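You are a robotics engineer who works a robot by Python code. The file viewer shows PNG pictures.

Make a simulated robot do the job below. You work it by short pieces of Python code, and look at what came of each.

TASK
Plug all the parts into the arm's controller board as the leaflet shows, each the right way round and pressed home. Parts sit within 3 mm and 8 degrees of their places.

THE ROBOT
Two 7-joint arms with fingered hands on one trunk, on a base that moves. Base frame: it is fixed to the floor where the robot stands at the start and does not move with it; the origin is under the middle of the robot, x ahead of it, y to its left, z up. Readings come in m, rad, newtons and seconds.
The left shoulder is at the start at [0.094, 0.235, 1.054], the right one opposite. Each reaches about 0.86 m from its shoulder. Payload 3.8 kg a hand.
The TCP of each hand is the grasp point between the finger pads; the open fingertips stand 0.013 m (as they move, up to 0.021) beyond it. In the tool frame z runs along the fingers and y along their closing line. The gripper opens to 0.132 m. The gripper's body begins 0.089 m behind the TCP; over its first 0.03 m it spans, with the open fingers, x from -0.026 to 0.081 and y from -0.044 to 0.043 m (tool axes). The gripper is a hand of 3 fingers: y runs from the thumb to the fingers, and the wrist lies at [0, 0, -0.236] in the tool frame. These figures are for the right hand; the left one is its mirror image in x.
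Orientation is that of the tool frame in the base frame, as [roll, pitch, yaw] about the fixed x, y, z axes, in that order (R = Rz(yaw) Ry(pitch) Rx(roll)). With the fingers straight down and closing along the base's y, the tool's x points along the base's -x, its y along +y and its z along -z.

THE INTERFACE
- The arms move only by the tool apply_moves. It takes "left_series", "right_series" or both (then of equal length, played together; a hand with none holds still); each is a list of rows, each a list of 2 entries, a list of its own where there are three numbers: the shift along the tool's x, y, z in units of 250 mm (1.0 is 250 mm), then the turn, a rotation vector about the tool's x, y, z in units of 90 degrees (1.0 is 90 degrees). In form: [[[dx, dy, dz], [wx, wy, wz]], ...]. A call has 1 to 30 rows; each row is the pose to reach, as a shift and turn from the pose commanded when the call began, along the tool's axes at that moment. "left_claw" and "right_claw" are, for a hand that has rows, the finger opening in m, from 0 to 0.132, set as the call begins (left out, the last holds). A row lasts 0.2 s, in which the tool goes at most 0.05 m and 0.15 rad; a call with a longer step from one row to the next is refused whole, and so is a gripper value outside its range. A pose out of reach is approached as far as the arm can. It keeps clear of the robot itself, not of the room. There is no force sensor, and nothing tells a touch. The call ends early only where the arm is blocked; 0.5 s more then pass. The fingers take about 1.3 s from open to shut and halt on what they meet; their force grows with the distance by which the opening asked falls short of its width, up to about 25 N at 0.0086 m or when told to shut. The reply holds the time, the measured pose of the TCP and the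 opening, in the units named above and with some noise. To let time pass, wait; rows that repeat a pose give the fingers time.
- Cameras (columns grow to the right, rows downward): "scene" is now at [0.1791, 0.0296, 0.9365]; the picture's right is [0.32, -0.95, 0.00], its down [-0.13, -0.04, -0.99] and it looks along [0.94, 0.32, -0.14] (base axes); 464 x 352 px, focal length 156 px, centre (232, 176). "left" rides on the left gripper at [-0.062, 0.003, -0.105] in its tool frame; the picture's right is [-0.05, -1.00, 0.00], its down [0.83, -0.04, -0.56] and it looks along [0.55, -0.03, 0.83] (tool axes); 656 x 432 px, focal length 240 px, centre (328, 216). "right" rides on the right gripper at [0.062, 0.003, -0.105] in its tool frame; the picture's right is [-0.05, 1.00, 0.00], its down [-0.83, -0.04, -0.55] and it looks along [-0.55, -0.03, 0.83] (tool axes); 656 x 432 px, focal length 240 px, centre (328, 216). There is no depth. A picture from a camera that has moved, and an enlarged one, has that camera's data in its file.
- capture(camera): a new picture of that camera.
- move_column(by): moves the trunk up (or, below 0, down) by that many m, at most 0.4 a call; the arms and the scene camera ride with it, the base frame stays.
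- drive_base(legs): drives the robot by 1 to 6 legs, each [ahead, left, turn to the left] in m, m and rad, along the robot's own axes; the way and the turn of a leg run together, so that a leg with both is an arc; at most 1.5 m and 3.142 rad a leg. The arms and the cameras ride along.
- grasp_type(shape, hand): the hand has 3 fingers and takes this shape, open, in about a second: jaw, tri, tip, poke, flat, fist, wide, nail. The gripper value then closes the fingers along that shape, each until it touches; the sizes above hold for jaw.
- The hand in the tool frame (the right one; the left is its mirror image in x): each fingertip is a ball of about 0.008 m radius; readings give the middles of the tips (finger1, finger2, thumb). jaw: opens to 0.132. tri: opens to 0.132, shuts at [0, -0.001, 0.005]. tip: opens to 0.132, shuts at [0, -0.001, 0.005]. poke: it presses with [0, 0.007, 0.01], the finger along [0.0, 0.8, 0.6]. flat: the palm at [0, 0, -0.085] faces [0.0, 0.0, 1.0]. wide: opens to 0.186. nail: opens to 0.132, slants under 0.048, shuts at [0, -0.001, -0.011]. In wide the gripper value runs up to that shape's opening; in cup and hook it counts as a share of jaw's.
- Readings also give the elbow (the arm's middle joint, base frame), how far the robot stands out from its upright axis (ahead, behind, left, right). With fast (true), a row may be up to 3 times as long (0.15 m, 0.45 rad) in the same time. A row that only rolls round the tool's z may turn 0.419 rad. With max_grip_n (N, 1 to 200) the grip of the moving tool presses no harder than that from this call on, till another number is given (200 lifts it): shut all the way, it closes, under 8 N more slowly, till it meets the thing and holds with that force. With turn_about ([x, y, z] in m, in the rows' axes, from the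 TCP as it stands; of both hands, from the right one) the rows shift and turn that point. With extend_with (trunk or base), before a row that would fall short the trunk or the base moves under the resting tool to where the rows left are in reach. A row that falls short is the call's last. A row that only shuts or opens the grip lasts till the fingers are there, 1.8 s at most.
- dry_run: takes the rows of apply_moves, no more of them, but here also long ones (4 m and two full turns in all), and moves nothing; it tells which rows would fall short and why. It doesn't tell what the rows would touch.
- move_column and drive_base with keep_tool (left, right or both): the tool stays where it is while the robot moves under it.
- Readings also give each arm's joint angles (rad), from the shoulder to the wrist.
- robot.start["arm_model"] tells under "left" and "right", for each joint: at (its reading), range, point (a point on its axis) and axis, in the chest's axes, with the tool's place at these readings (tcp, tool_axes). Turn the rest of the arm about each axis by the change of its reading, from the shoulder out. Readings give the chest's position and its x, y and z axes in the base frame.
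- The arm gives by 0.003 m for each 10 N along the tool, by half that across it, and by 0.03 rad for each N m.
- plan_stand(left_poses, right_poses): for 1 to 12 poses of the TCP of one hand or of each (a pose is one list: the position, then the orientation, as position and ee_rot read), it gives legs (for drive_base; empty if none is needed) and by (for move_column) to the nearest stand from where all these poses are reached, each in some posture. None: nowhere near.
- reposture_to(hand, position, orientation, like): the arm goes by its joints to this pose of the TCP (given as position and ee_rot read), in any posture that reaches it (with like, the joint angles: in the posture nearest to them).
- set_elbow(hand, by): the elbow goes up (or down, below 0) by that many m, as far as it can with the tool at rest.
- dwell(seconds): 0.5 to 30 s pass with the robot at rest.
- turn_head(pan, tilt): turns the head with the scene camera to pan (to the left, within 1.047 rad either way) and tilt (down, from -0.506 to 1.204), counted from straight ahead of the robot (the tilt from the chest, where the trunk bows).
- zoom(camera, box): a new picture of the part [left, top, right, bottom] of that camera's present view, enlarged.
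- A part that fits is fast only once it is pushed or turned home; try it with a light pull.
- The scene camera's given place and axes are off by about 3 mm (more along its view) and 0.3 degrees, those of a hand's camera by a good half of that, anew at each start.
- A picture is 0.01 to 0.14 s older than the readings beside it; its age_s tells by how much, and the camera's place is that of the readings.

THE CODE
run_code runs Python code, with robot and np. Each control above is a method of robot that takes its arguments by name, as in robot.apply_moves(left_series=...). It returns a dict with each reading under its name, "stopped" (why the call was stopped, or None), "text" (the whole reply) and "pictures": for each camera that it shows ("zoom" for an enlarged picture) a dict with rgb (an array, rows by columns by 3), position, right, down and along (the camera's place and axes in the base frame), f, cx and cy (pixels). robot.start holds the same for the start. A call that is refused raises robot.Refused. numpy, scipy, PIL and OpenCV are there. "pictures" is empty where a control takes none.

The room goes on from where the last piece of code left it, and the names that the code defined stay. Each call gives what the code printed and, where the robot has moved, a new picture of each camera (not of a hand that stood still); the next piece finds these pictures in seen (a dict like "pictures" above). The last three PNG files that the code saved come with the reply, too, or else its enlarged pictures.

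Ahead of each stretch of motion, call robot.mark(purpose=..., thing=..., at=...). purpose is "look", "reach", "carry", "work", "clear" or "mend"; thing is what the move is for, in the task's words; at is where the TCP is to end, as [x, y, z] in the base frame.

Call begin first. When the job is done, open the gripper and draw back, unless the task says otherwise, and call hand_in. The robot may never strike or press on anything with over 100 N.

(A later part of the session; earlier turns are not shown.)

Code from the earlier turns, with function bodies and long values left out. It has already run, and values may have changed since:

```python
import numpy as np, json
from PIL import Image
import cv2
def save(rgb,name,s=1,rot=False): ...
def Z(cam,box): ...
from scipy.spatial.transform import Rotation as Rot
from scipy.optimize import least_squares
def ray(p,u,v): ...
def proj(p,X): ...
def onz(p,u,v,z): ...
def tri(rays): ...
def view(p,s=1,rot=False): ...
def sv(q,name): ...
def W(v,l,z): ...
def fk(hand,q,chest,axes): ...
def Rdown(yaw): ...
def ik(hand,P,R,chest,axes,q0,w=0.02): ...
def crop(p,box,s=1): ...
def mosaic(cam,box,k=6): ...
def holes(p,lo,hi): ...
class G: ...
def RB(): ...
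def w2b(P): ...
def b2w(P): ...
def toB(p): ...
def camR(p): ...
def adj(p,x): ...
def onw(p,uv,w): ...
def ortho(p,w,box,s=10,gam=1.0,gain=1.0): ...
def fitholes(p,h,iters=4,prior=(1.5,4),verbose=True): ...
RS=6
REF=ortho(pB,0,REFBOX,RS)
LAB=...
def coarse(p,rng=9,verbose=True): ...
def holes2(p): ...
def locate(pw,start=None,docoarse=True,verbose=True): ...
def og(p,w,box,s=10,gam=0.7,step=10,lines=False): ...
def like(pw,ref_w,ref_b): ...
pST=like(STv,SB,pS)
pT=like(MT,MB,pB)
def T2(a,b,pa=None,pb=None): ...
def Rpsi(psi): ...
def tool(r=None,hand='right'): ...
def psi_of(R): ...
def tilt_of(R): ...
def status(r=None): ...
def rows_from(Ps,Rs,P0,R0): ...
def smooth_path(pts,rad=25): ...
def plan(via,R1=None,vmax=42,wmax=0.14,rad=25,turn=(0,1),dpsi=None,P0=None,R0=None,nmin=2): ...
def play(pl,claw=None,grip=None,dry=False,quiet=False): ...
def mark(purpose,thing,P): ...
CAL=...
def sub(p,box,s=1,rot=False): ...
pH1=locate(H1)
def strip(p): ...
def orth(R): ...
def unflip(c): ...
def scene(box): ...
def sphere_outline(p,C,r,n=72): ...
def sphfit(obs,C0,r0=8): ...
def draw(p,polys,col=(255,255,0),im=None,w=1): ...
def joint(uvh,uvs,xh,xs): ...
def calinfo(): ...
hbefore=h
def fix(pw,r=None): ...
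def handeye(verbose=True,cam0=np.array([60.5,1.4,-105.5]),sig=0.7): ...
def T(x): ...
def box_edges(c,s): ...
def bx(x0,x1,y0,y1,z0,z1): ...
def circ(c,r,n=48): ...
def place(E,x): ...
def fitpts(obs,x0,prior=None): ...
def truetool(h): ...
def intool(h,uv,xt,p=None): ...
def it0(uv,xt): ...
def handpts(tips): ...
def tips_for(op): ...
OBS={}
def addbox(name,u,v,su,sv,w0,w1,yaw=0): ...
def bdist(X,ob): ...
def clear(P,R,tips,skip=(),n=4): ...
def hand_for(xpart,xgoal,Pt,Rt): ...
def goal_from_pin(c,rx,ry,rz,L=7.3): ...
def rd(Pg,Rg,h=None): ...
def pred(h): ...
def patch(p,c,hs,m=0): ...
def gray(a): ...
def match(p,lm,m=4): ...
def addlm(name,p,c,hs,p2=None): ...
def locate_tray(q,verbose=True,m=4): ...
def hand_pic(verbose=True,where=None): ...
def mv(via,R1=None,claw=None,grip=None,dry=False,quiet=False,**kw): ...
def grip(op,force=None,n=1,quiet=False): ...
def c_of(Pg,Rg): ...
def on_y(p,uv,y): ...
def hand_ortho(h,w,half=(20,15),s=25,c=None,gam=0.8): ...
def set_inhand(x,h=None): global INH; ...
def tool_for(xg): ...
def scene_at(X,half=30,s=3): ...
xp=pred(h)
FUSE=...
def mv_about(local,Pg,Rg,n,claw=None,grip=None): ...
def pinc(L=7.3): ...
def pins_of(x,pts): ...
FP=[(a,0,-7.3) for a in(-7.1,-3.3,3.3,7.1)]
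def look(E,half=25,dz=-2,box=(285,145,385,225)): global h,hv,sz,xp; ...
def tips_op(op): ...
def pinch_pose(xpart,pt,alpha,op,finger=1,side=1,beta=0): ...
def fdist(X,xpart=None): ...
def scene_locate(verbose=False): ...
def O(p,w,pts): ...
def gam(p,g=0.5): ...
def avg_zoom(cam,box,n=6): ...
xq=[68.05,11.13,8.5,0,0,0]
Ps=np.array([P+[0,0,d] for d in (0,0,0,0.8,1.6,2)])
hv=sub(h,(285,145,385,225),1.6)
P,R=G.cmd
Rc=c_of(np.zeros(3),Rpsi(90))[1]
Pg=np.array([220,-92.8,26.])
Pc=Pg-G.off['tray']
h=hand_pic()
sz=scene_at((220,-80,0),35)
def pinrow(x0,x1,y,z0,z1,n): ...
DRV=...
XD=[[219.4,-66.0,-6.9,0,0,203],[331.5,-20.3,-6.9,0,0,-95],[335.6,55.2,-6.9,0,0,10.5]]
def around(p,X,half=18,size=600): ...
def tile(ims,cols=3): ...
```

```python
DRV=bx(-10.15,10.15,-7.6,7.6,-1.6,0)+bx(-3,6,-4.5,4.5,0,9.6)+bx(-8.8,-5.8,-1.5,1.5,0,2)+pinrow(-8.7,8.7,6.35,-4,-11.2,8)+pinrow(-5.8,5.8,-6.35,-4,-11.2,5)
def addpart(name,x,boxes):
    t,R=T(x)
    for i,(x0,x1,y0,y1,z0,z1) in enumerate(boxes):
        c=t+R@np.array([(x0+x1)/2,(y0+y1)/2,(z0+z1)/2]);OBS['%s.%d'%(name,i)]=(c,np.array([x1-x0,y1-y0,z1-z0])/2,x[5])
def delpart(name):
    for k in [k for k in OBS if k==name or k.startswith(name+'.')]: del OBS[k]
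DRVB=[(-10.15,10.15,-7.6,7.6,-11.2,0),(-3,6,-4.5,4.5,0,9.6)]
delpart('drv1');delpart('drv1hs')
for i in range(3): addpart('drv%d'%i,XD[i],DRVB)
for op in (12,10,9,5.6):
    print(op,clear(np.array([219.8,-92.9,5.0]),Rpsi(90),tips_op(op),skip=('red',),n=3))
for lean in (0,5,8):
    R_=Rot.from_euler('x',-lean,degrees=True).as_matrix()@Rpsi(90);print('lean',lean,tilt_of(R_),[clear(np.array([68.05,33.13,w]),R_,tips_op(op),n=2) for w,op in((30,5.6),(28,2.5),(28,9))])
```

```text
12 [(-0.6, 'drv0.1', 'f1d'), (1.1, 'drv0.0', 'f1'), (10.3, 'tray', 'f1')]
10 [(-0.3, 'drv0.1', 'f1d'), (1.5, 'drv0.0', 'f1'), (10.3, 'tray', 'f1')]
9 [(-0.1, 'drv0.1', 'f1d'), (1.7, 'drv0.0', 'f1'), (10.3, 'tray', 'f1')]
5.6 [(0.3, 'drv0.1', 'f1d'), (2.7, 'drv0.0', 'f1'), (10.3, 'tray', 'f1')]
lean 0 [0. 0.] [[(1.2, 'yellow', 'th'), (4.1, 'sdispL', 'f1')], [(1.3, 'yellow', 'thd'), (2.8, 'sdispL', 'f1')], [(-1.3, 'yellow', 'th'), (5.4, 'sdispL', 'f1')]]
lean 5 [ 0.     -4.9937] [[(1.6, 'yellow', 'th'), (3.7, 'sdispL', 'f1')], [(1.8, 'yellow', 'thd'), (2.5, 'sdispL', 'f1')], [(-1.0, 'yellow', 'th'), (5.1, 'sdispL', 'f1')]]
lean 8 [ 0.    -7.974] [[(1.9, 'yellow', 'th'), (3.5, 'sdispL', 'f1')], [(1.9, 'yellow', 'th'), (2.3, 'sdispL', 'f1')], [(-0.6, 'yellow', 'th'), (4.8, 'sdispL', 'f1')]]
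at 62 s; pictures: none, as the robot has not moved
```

```python
def Rx(a): return Rot.from_euler('x',a,degrees=True).as_matrix()
def Ry(a): return Rot.from_euler('y',a,degrees=True).as_matrix()
def Rzz(a): return Rot.from_euler('z',a,degrees=True).as_matrix()
Rg=Rx(4)@Rpsi(90);Pg=np.array([219.8,-93.7,4.7]);print(clear(Pg,Rg,tips_op(9),skip=('red',),n=2),clear(Pg+[0,0.6,0],Rg,tips_op(5.6),skip=('red',),n=2))
Pc,Rc=c_of(Pg,Rg);mark('reach','red fuse',Pg)
mv([Pc+[0,0,14],Pc-[0,0,0.3]],Rc,claw=8,vmax=6,rad=4,turn=(0,0.5))
h=hand_pic();hand_ortho(h,2.5).save('a.png');scene_locate();sz=scene_at((220,-85,-3),25);sv(sz,'b.png');print(G.r['right_fingertips'])
```

```text
[(0.6, 'drv0.1', 'f1d'), (2.3, 'drv0.0', 'f1')] [(1.0, 'drv0.1', 'f1d'), (2.9, 'drv0.0', 'f1')]
t 63.7 P [219.12 -92.32   3.92] psi 89.91 tilt [-0.05  4.04] open 7.8 stopped None q [ 1.8   1.5  -1.12  2.51  1.66 -1.5   1.46]
tray fix 11 adj [-0.21 -0.56  0.77 -1.44 -0.31  0.37] res {} rms 0.04
true tool [218.94 -93.01   4.7 ] psi 89.93 tilt [-0.03  3.96] true-cmd [-0.31 -0.47  0.99]
[[0.0118, 0.0118, 0.0057], [-0.012, 0.0125, 0.0055], [-0.0004, -0.0129, 0.0045]]
at 64 s; pictures: scene, right, a.png, b.png
```

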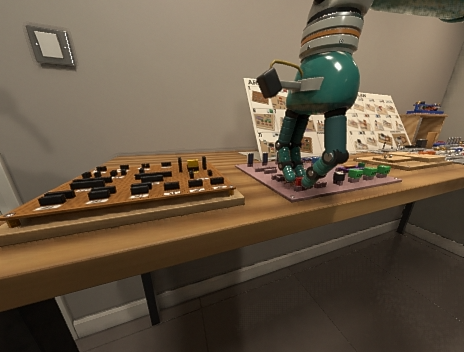

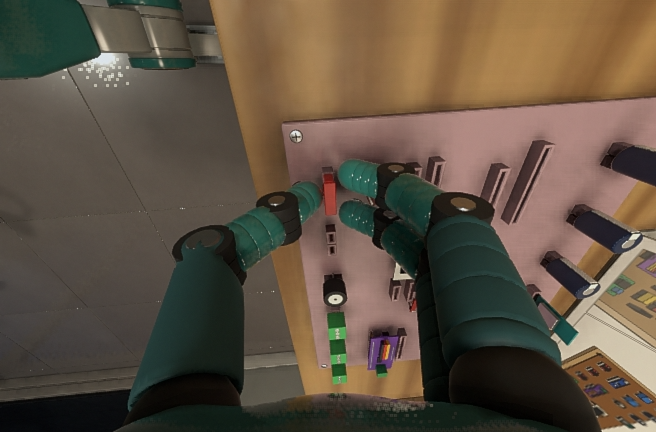

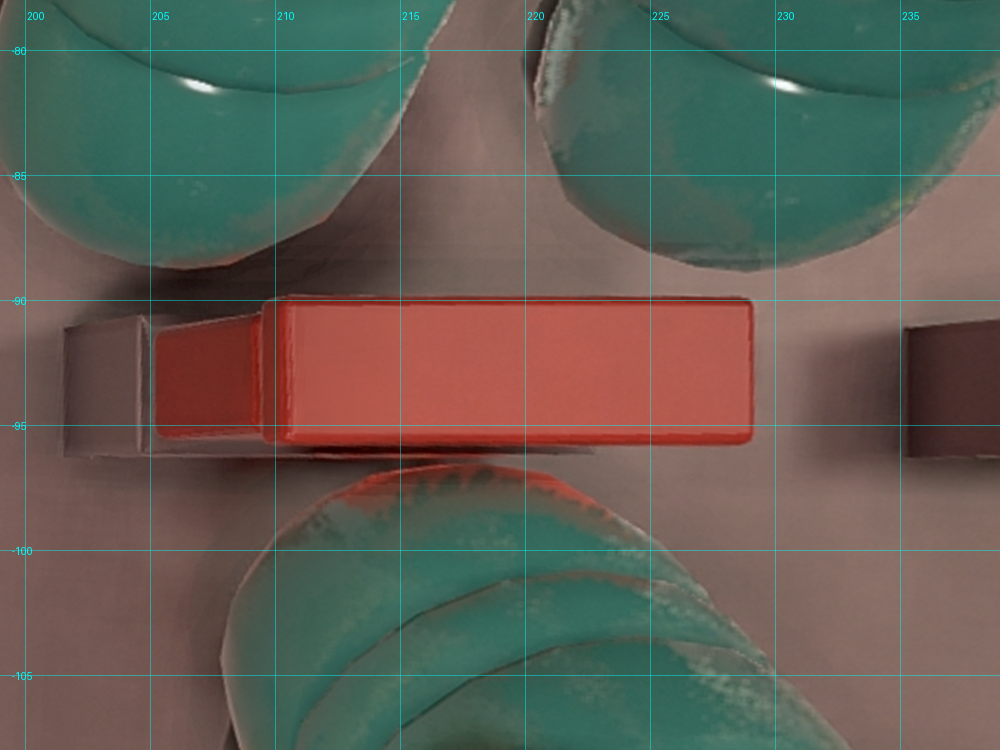

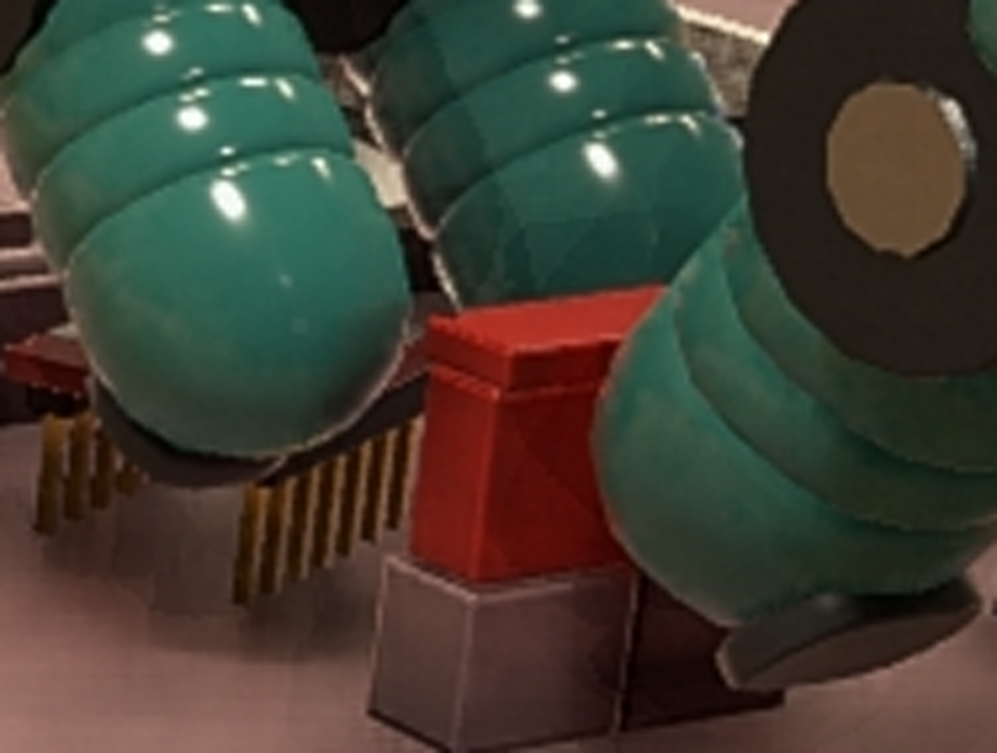

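```python
Pc,Rc=G.cmd
mv([Pc+[0.45,0,0]],vmax=1,nmin=1)
h=hand_pic()
```

```text
t 64.2 P [219.23 -92.4    4.52] psi 89.91 tilt [-0.05  4.16] open 7.8 stopped None q [ 1.8   1.5  -1.12  2.51  1.66 -1.5   1.46]
tray fix 11 adj [ 0.84 -0.58  0.16 -2.49 -0.28 -0.47] res {} rms 0.04
true tool [220.1  -93.28   4.68] psi 89.88 tilt [-0.03  4.01] true-cmd [ 0.4  -0.74  0.98]
at 64 s; pictures: scene, 1824_zoom.png, 1825_zoom.png, 1826_zoom.png
```

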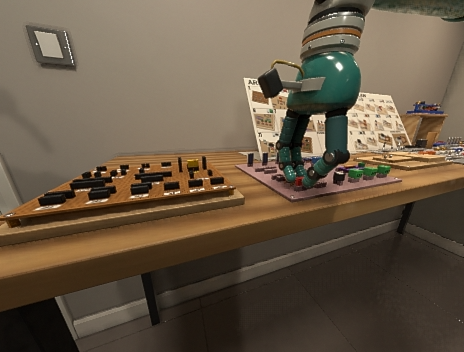

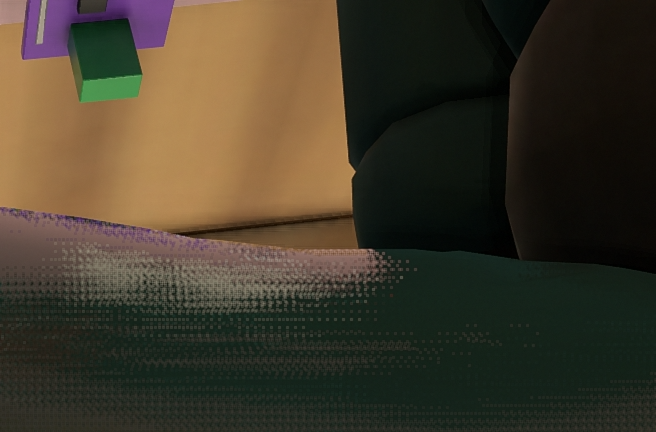

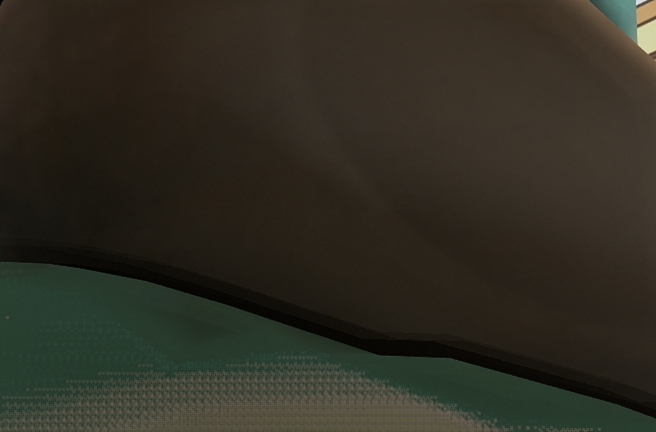

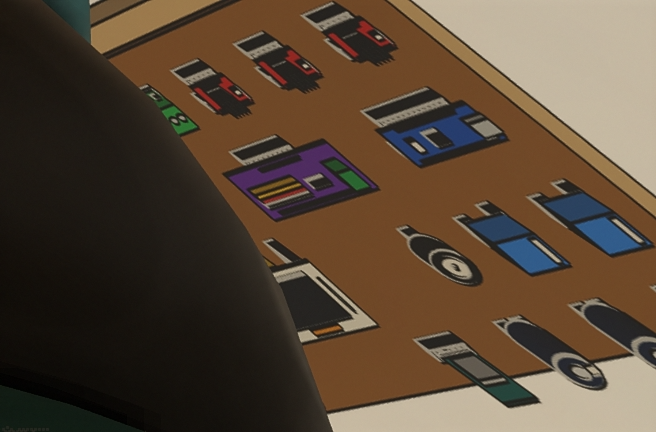

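```python
grip(4.95)
h=hand_pic();hand_ortho(h,2.9).save('a.png');scene_locate();sz=scene_at((220,-85,-3),25);sv(view(sz,0.6),'b.png')
```

```text
t 64.9 P [219.14 -92.42   4.42] psi 89.91 tilt [-0.05  4.16] open 7.0 stopped None q [ 1.8   1.5  -1.12  2.51  1.66 -1.5   1.46]
tips [[11.9, 9.8, 3.6], [-11.5, 10.6, 5.2], [0.0, -9.3, 2.5]]
tray fix 12 adj [ 0.96 -0.71  0.14 -2.45 -0.5   0.05] res {'h2': 0.29} rms 0.07
true tool [220.15 -93.38   4.57] psi 89.91 tilt [-0.02  4.02] true-cmd [ 0.44 -0.84  0.87]
at 65 s; pictures: scene, a.png, b.png
```

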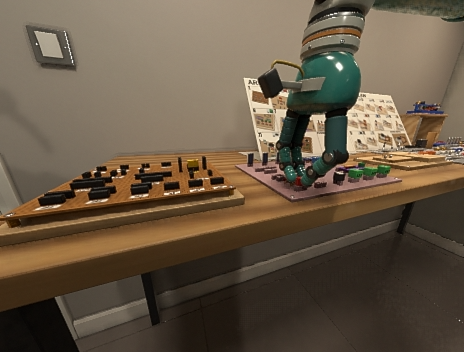

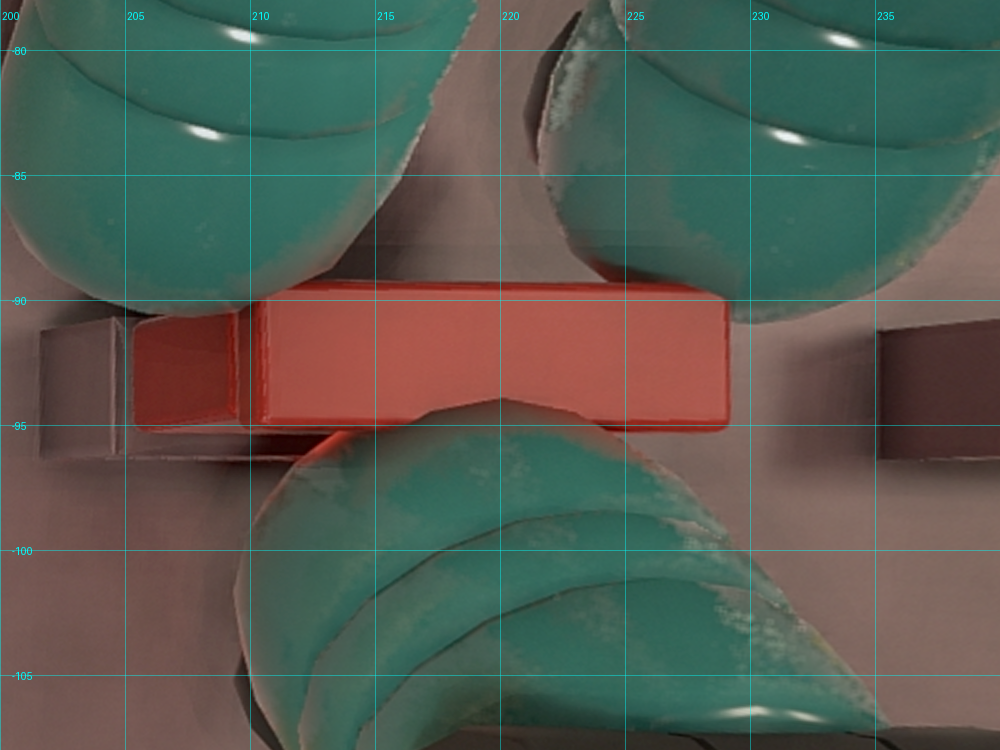

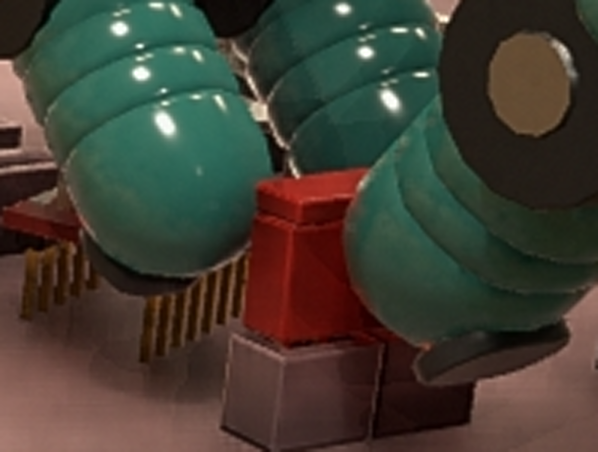

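```python
set_inhand([219.9,-92.65,-9.1,-2,0,-0.4]);delpart('red')
Pg,Rg=tool_for([68.05,33.13,8.5+7.3+3.5,0,0,0]);print(Pg,tilt_of(Rg),clear(Pg-[0,0,5.5],Rg,tips_op(4)))
Pc,Rc=c_of(Pg,Rg);Pc=Pg-np.array([-0.5,-0.6,1.0]);P,R=G.cmd
mark('carry','red fuse',Pg)
mv([(P[0],P[1],57),(Pc[0],Pc[1],57),Pc],Rc,vmax=34,rad=22,turn=(0.15,0.85))
look(FUSE);print(pins_of(xp,FP))
```

```text
in hand [ 0.24 -0.23 13.69]
[68.3006 31.9208 32.9361] [-0.0503  6.0074] [(-1.2, 'yellow', 'thd'), (2.9, 'sdispL', 'f1'), (5.9, 'sdispR', 'f2'), (7.3, 'sF10', 'th')]
t 67.4 P [68.64 33.45 33.22] psi 90.22 tilt [-0.37  6.15] open 5.1 stopped None q [ 2.    0.9  -1.17  1.91  1.57 -1.65  1.45]
board fix nh 1774 dpos [ 5.89  1.61 -2.58] drot [-27.1  21.9 -18.3]
true tool [72.34 31.09 29.12] psi 89.05 tilt [-1.52  4.62] true-cmd [ 3.54 -1.43 -2.81]
pred [71.73 31.97 15.47 -1.42  1.57 -1.13] tips [[11.5, 10.6, 5.0], [-11.5, 10.6, 5.2], [-0.8, -10.0, 4.3]]
[[64.43 31.93  8.37]
 [68.23 31.86  8.27]
 [74.83 31.73  8.09]
 [78.62 31.65  7.98]]
at 67 s; pictures: scene, right, a.png, b.png
```

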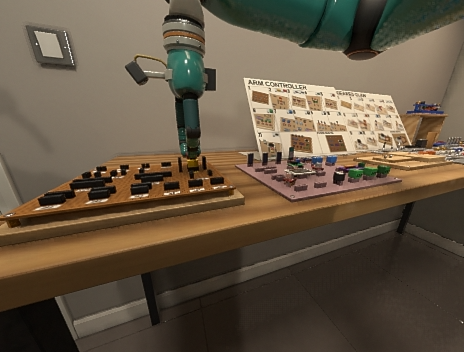

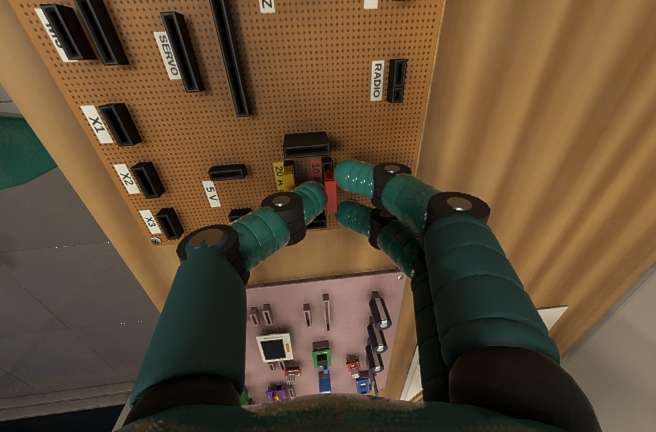

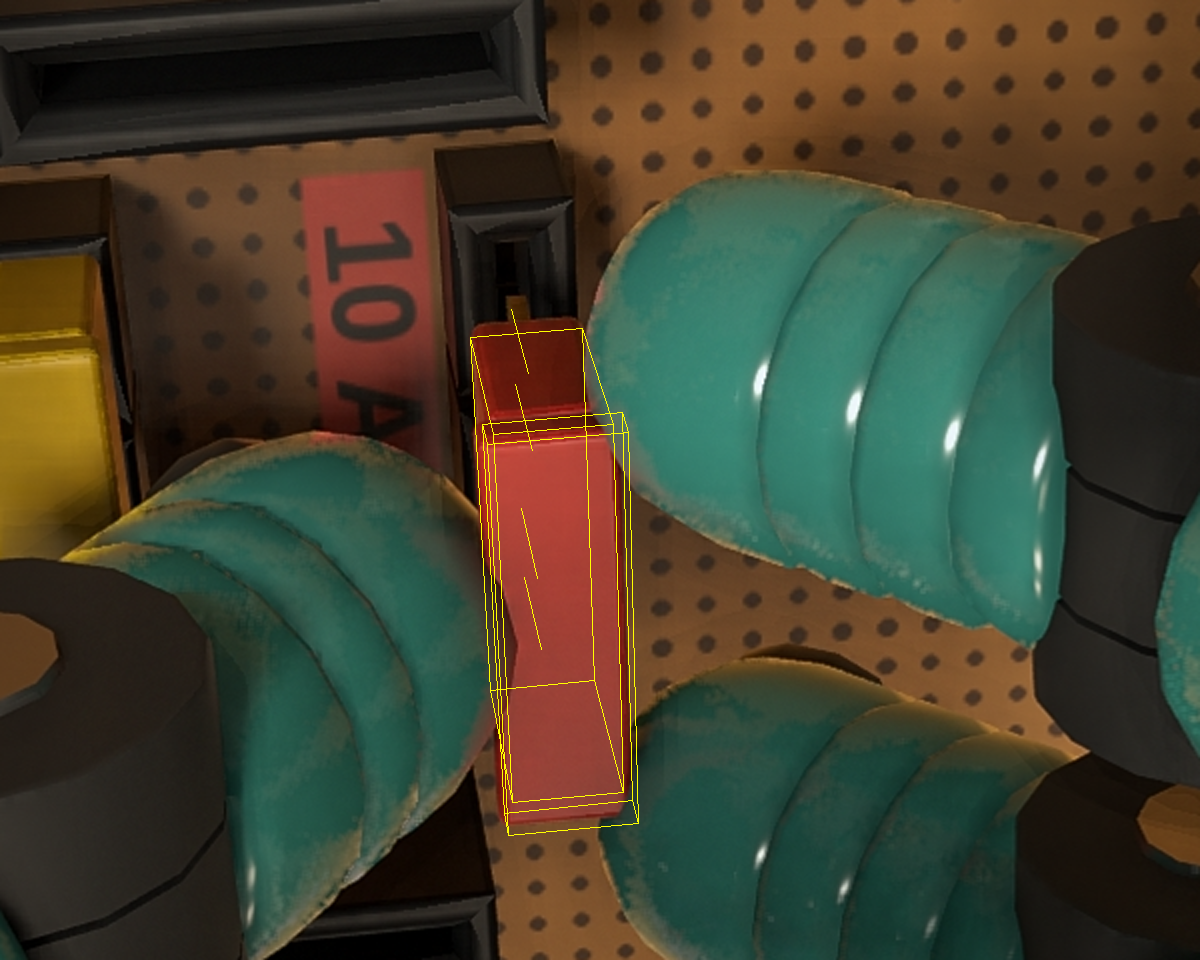

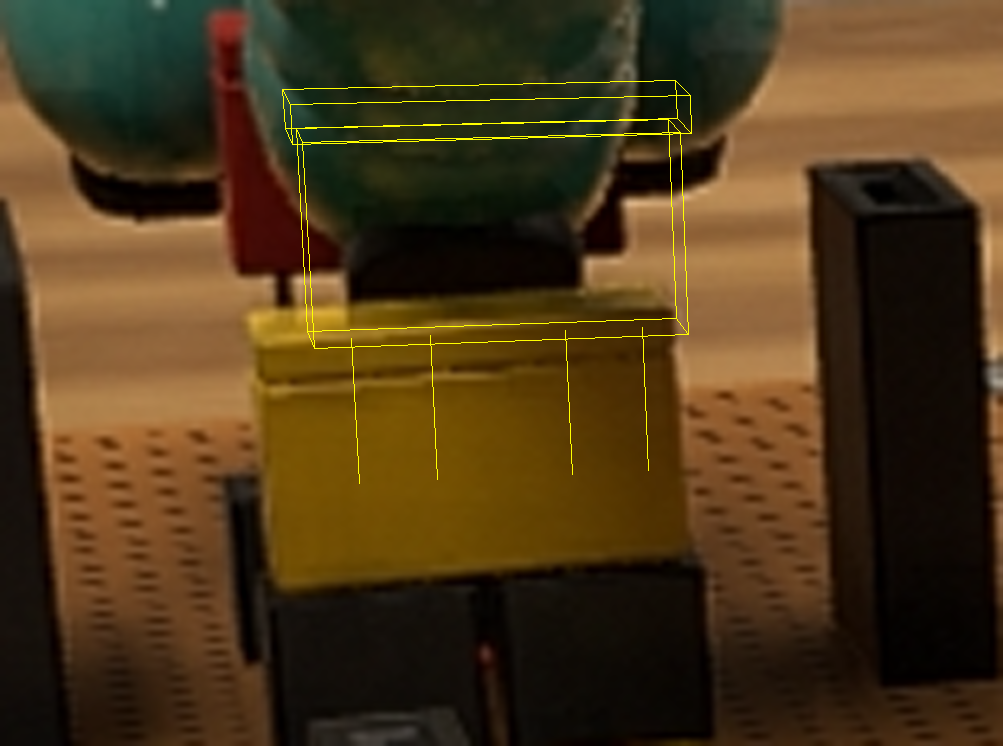

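```python
def coarse(p,rng=5,verbose=True):
    O_=ortho(p,0,(-130,-110,130,110),RS);Xs=[];ds=[];sc_=[];nm=[]
    g1=cv2.GaussianBlur(O_[...,1:].astype(np.float32).mean(2),(0,0),1.5);g0=cv2.GaussianBlur(REF[...,1:].astype(np.float32).mean(2),(0,0),1.5)
    for k,(u,v) in LAB.items():
        x=int((u-11+115)*RS);y=int((95-v-4)*RS);Tm=g0[y:y+8*RS,x:x+22*RS]
        x1=x+(15-rng)*RS;y1=y+(15-rng)*RS;Sr=g1[y1:y1+(8+2*rng)*RS,x1:x1+(22+2*rng)*RS]
        m=cv2.matchTemplate(Sr,Tm,cv2.TM_CCOEFF_NORMED);_,mx,_,loc=cv2.minMaxLoc(m)
        if mx>0.85 and 0<loc[0]<2*rng*RS and 0<loc[1]<2*rng*RS:
            Xs.append([u,v,0]);ds.append([loc[0]/RS-rng,-(loc[1]/RS-rng),0]);sc_.append(mx);nm.append(k)
    if len(Xs)==0:
        print('no labels');return p
    Xs=np.array(Xs,float);ds=np.array(ds);sc_=np.array(sc_)
    sup=[(sc_*(np.linalg.norm(ds-d,axis=1)<1.5)).sum() for d in ds];ok=np.linalg.norm(ds-ds[np.argmax(sup)],axis=1)<1.5
    Xs=Xs[ok];hs=proj(p,Xs+ds[ok])
    s=least_squares(lambda x:np.r_[(onw(adj(p,x),hs,0)-Xs)[:,:2].ravel()/0.2,x[:3]/1.5,x[3:]/3],np.zeros(6),loss='cauchy')
    if verbose: print('labels',[n for n,o in zip(nm,ok) if o],'dropped',[n for n,o in zip(nm,ok) if not o],'res mm %.2f'%(s.fun[:-6].std()*0.2),s.x.round(2))
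    return adj(p,s.x)
def locate(pw,start=None,docoarse=True,verbose=True):
    p=toB(pw) if start is None else start
    q=coarse(p,verbose=verbose) if docoarse else p
    h_=holes2(q)
    if len(h_)<30:
        print('few holes',len(h_));return q
    q,x=fitholes(q,h_,verbose=verbose)
    U=onw(q,h_,0)[:,:2];inl=(np.abs(U-(np.round((U-G.ph)/2.54)*2.54+G.ph)).max(1)<0.3).mean()
    if inl<0.8 or np.abs(x[:3]).max()>1.3: print('WARNING locate: inliers %.2f'%inl,x.round(2))
    q['nh']=len(h_)
    return q
CAL.pop()
look(FUSE);print(pins_of(xp,FP))
hand_ortho(h,xp[2]+12,gam=0.7).save('c.png')
```

```text
board fix nh 1788 dpos [ 0.37 -2.01  0.03] drot [-1.4 -1.6  2. ]
true tool [69.15 31.41 33.33] psi 90.34 tilt [-0.29  6.07] true-cmd [ 0.35 -1.11  1.39]
pred [68.85 32.63 19.7   0.06  0.24  0.05] tips [[11.5, 10.6, 5.0], [-11.5, 10.6, 5.2], [-0.8, -10.0, 4.3]]
[[61.72 32.63 12.42]
 [65.52 32.64 12.41]
 [72.12 32.64 12.38]
 [75.92 32.65 12.37]]
at 67 s; pictures: a.png, b.png, c.png
```

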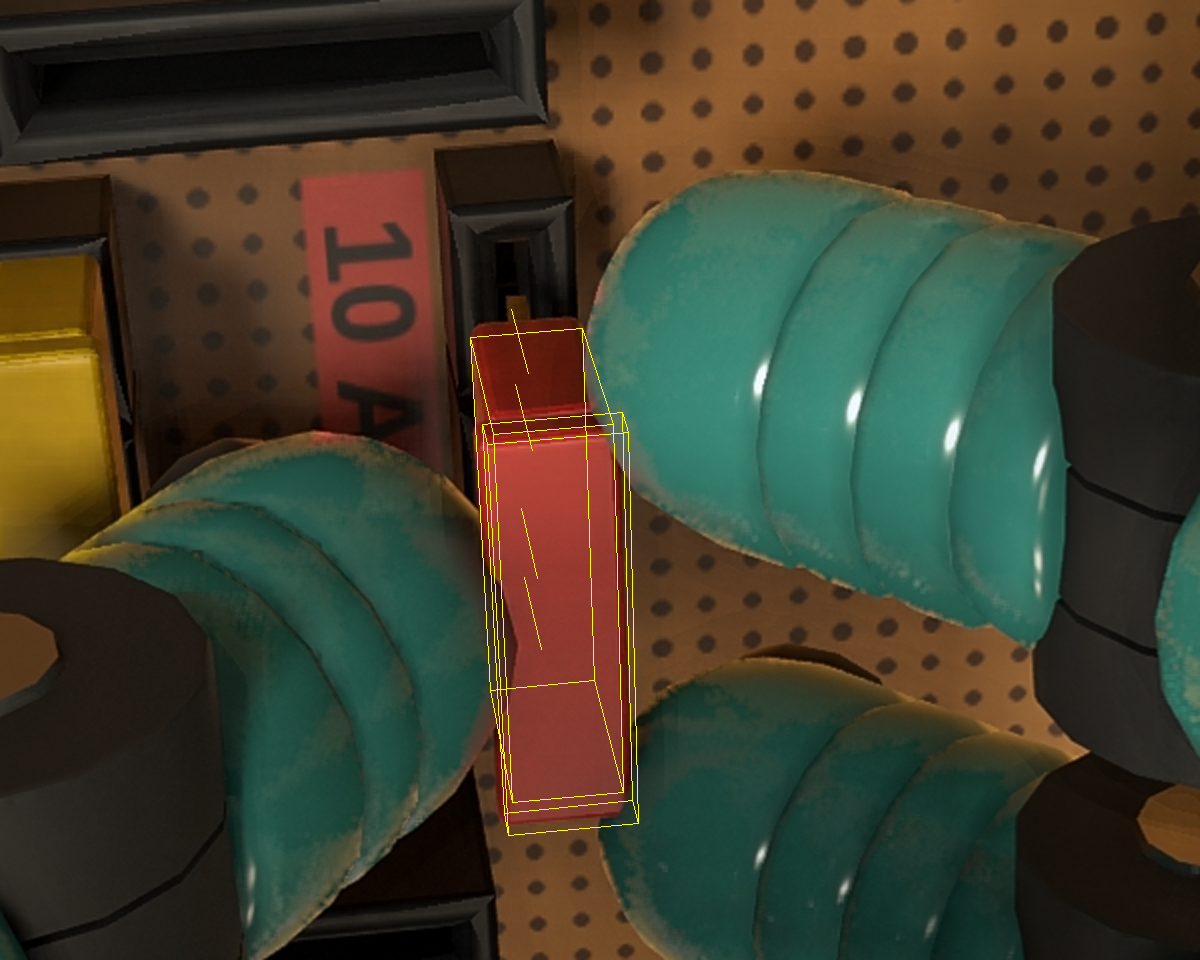

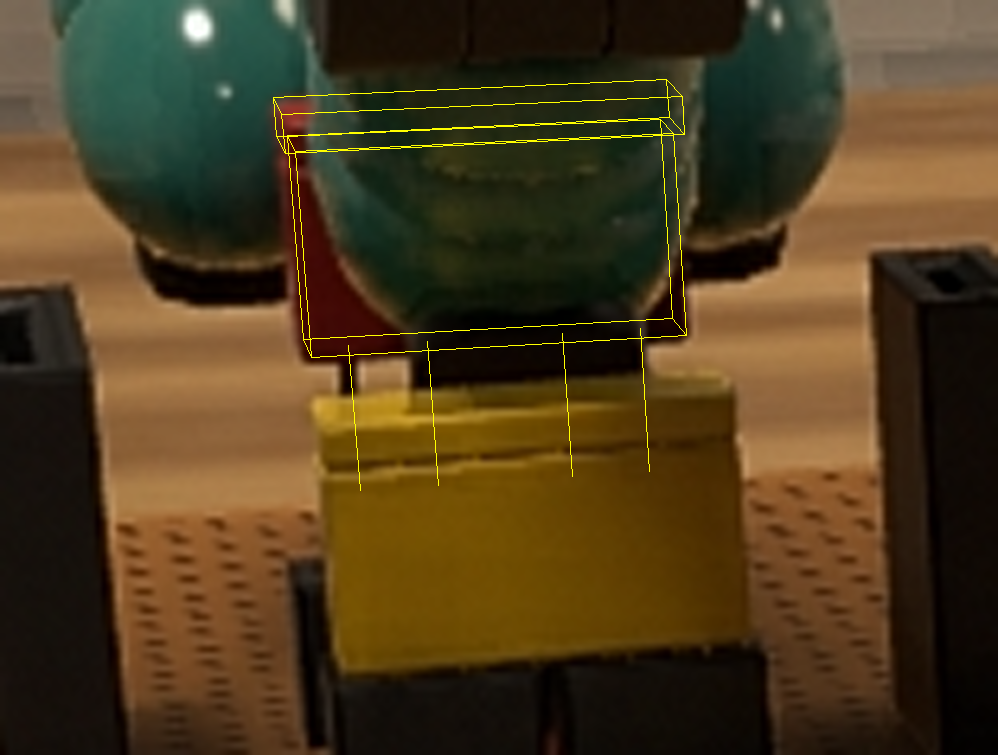

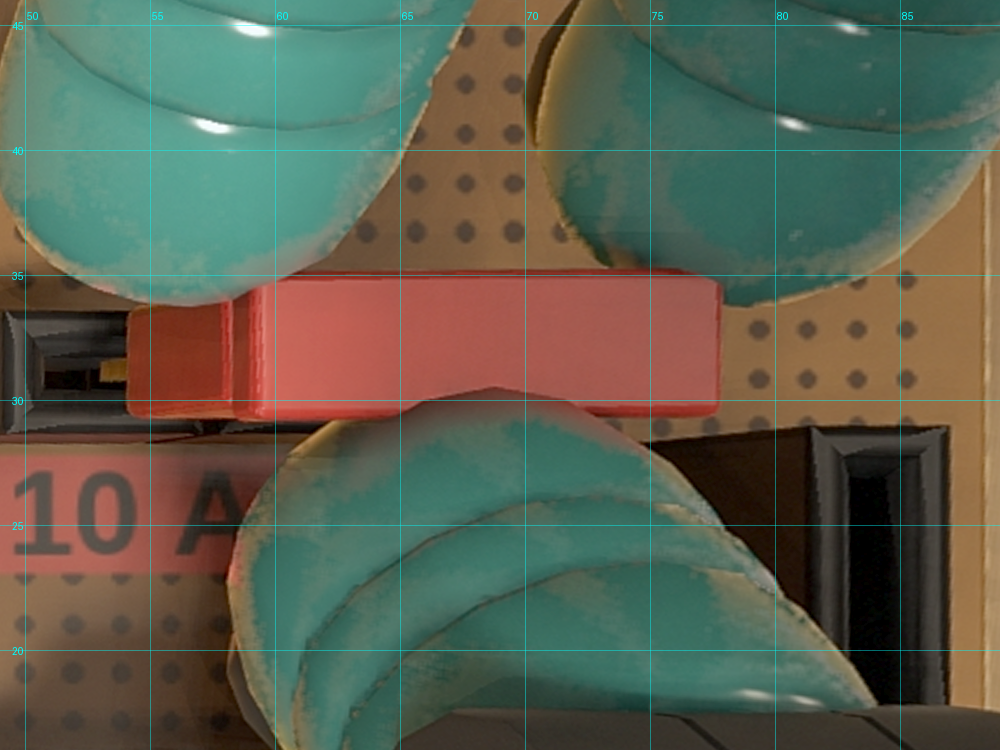

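```python
w_=xp[2]+12
x,res=fitpts([(h,[(9.55,2.9,12),(9.55,-2.9,12),(-9.55,-2.9,12),(-9.05,2.5,0),(-9.05,-2.5,0),(-7.6,0,-7.3)],O(h,w_,[(77.9,35.3),(77.8,29.4),(59.0,29.2),(54.15,33.8),(54.1,29.35),(53.05,31.2)])),
 (sz,[(-7.1,0,-1),(-9.05,-2.5,0),(9.05,-2.5,0)],[(346,372),(306,361),(687,337)])],xp);print(x,res.round(2));print(pins_of(x,FP));set_inhand(x)
for rx in (0,-3,-5):
    Pg,Rg=tool_for(goal_from_pin((68.05,33.13,6.5),rx,0,0));print(rx,tilt_of(Rg),clear(Pg,Rg,tips_op(3.5),n=2))
Pg,Rg=tool_for(goal_from_pin((68.05,33.13,8.7),-3,0,0));Pc,Rc=c_of(Pg,Rg)
mark('carry','red fuse',Pg);mv_about(pinc(),Pc+[0.15,-0.15,0],Rc,3)
look(FUSE);print(pins_of(xp,FP))
```

```text
[68.5665 32.7402 19.5605  2.2285 -0.3492  0.584 ] [-0.03  0.12  0.06  0.12  0.05 -0.16 -0.01  0.18 -0.07  0.21  0.02 -0.13 -0.04 -0.08  0.07  0.18 -0.31  0.07]
[[61.51 32.95 12.22]
 [65.31 32.99 12.25]
 [71.91 33.06 12.29]
 [75.71 33.1  12.31]]
in hand [ 0.52 -0.13 13.83]
0 [-0.5771  3.8522] [(-0.3, 'yellow', 'thd'), (3.3, 'sdispL', 'f1')]
-3 [-0.5771  0.8552] [(0.9, 'yellow', 'thd'), (4.0, 'sdispL', 'f1')]
-5 [-0.5771 -1.1446] [(1.6, 'yellow', 'thd'), (4.4, 'sdispL', 'f1')]
t 68.5 P [70.09 35.63 29.52] psi 89.96 tilt [-0.17  1.18] open 5.6 stopped None q [ 1.99  0.88 -1.17  1.83  1.64 -1.67  1.4 ]
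board fix nh 1756 dpos [-0.51 -2.02  0.53] drot [-1.9 -0.4 -0.7]
true tool [69.61 33.36 30.06] psi 89.92 tilt [-0.15  1.07] true-cmd [ 1.11 -1.04  1.64]
pred [69.06 33.48 16.23 -2.79 -0.43  0.2 ] tips [[11.5, 10.6, 5.0], [-12.1, 8.8, 3.6], [0.1, -10.3, 3.0]]
[[62.01 33.11  8.89]
 [65.81 33.12  8.91]
 [72.41 33.14  8.96]
 [76.21 33.15  8.99]]
at 69 s; pictures: scene, right, a.png, b.png
```

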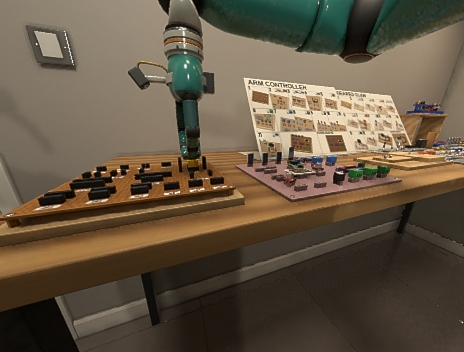

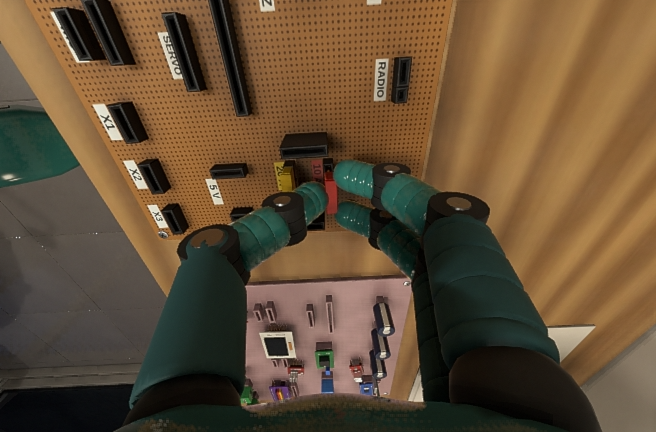

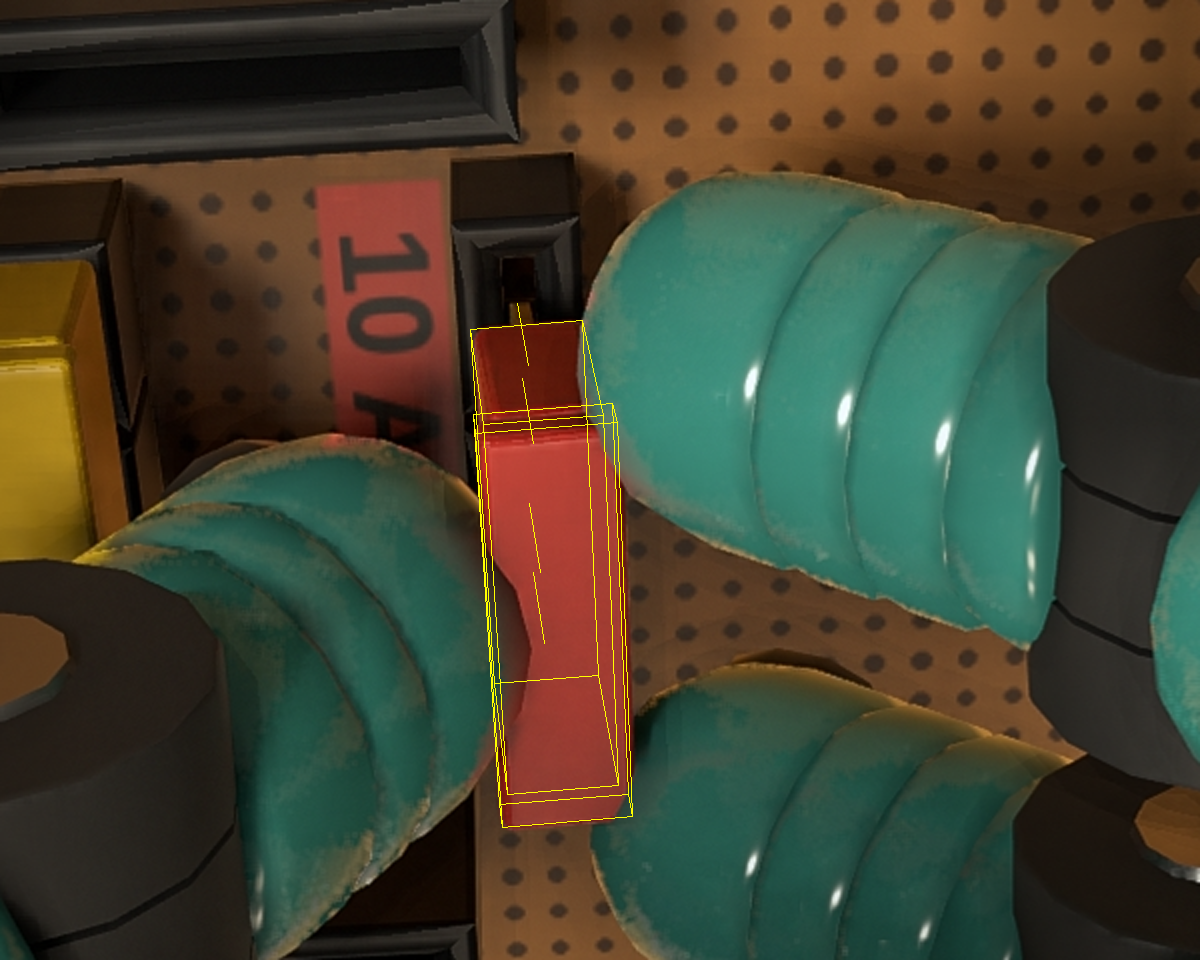

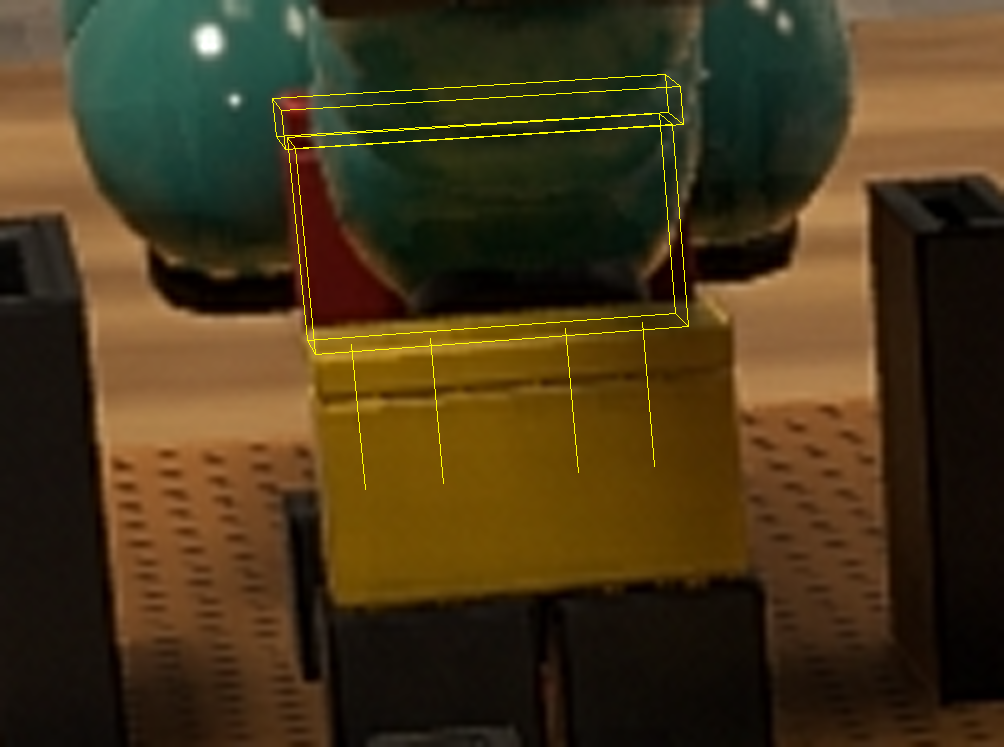

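```python
P,R=G.cmd;mv([P+[-0.55,0,-0.6]],vmax=1,nmin=1)
h=hand_pic();xp=pred(h);print(xp.round(2),pins_of(xp,FP))
og(h,8.5,(55,27,71,39),50,0.5,lines=True,step=2).save('a.png')
```

```text
t 69.2 P [69.35 35.2  29.22] psi 89.96 tilt [-0.17  1.18] open 4.1 stopped None q [ 1.99  0.88 -1.17  1.82  1.64 -1.67  1.4 ]
board fix nh 1776 dpos [-0.8  -1.4   0.14] drot [-0.8 -0.4 -0.4]
true tool [68.59 33.68 29.38] psi 89.94 tilt [-0.15  1.13] true-cmd [ 0.63 -0.72  1.56]
[68.04 33.82 15.55 -2.72 -0.43  0.21] [[60.99 33.45  8.2 ]
 [64.79 33.46  8.23]
 [71.39 33.49  8.28]
 [75.19 33.5   8.31]]
at 69 s; pictures: scene, a.png
```

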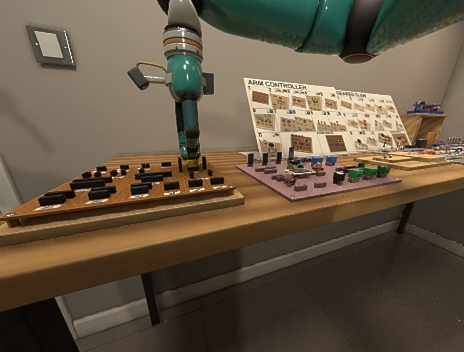

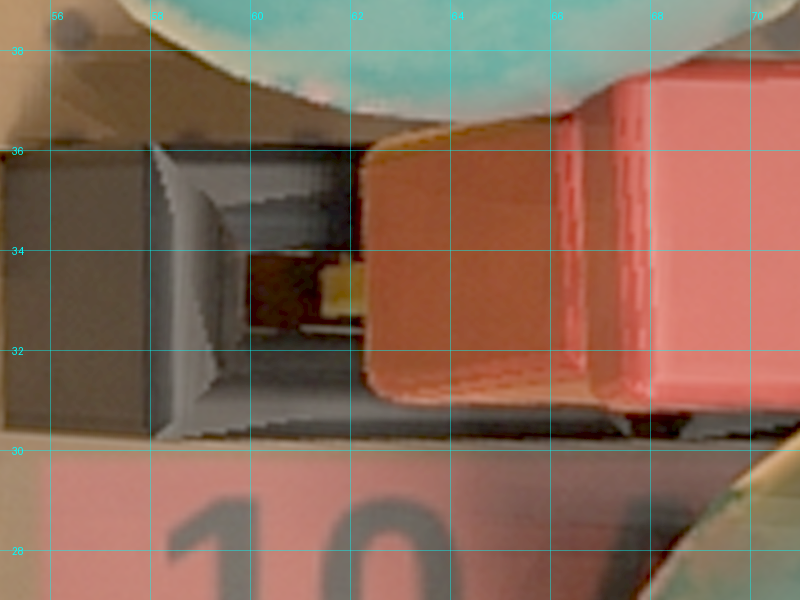

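```python
P,R=G.cmd;mark('work','red fuse',truetool(h)[0]-[0,0,2.5])
Ps=np.array([P+[-0.4,0,-d] for d in (0,0,0.5,2,3.5,5,6,6.5)]);play((Ps,[R]*len(Ps),P,R),claw=1.9);G.cmd=(Ps[-1],R)
look(FUSE);og(h,8.5,(55,27,71,39),50,0.5,lines=True,step=2).save('c.png')
```

```text
t 71.3 P [66.48 36.52 24.02] psi 89.96 tilt [-0.29  1.18] open 1.1 stopped None q [ 1.98  0.88 -1.18  1.82  1.62 -1.66  1.4 ]
board fix nh 1747 dpos [ 0.88 -2.31  0.16] drot [-0.1 -1.1 -0.7]
true tool [67.47 34.16 24.24] psi 89.92 tilt [-0.22  1.17] true-cmd [-0.08 -0.24  2.92]
pred [66.9  34.31 10.41 -2.68 -0.36  0.19] tips [[11.4, 6.8, 3.8], [-12.0, 1.6, 0.9], [-0.6, -4.0, 1.3]]
at 71 s; pictures: scene, right, a.png, b.png, c.png
```

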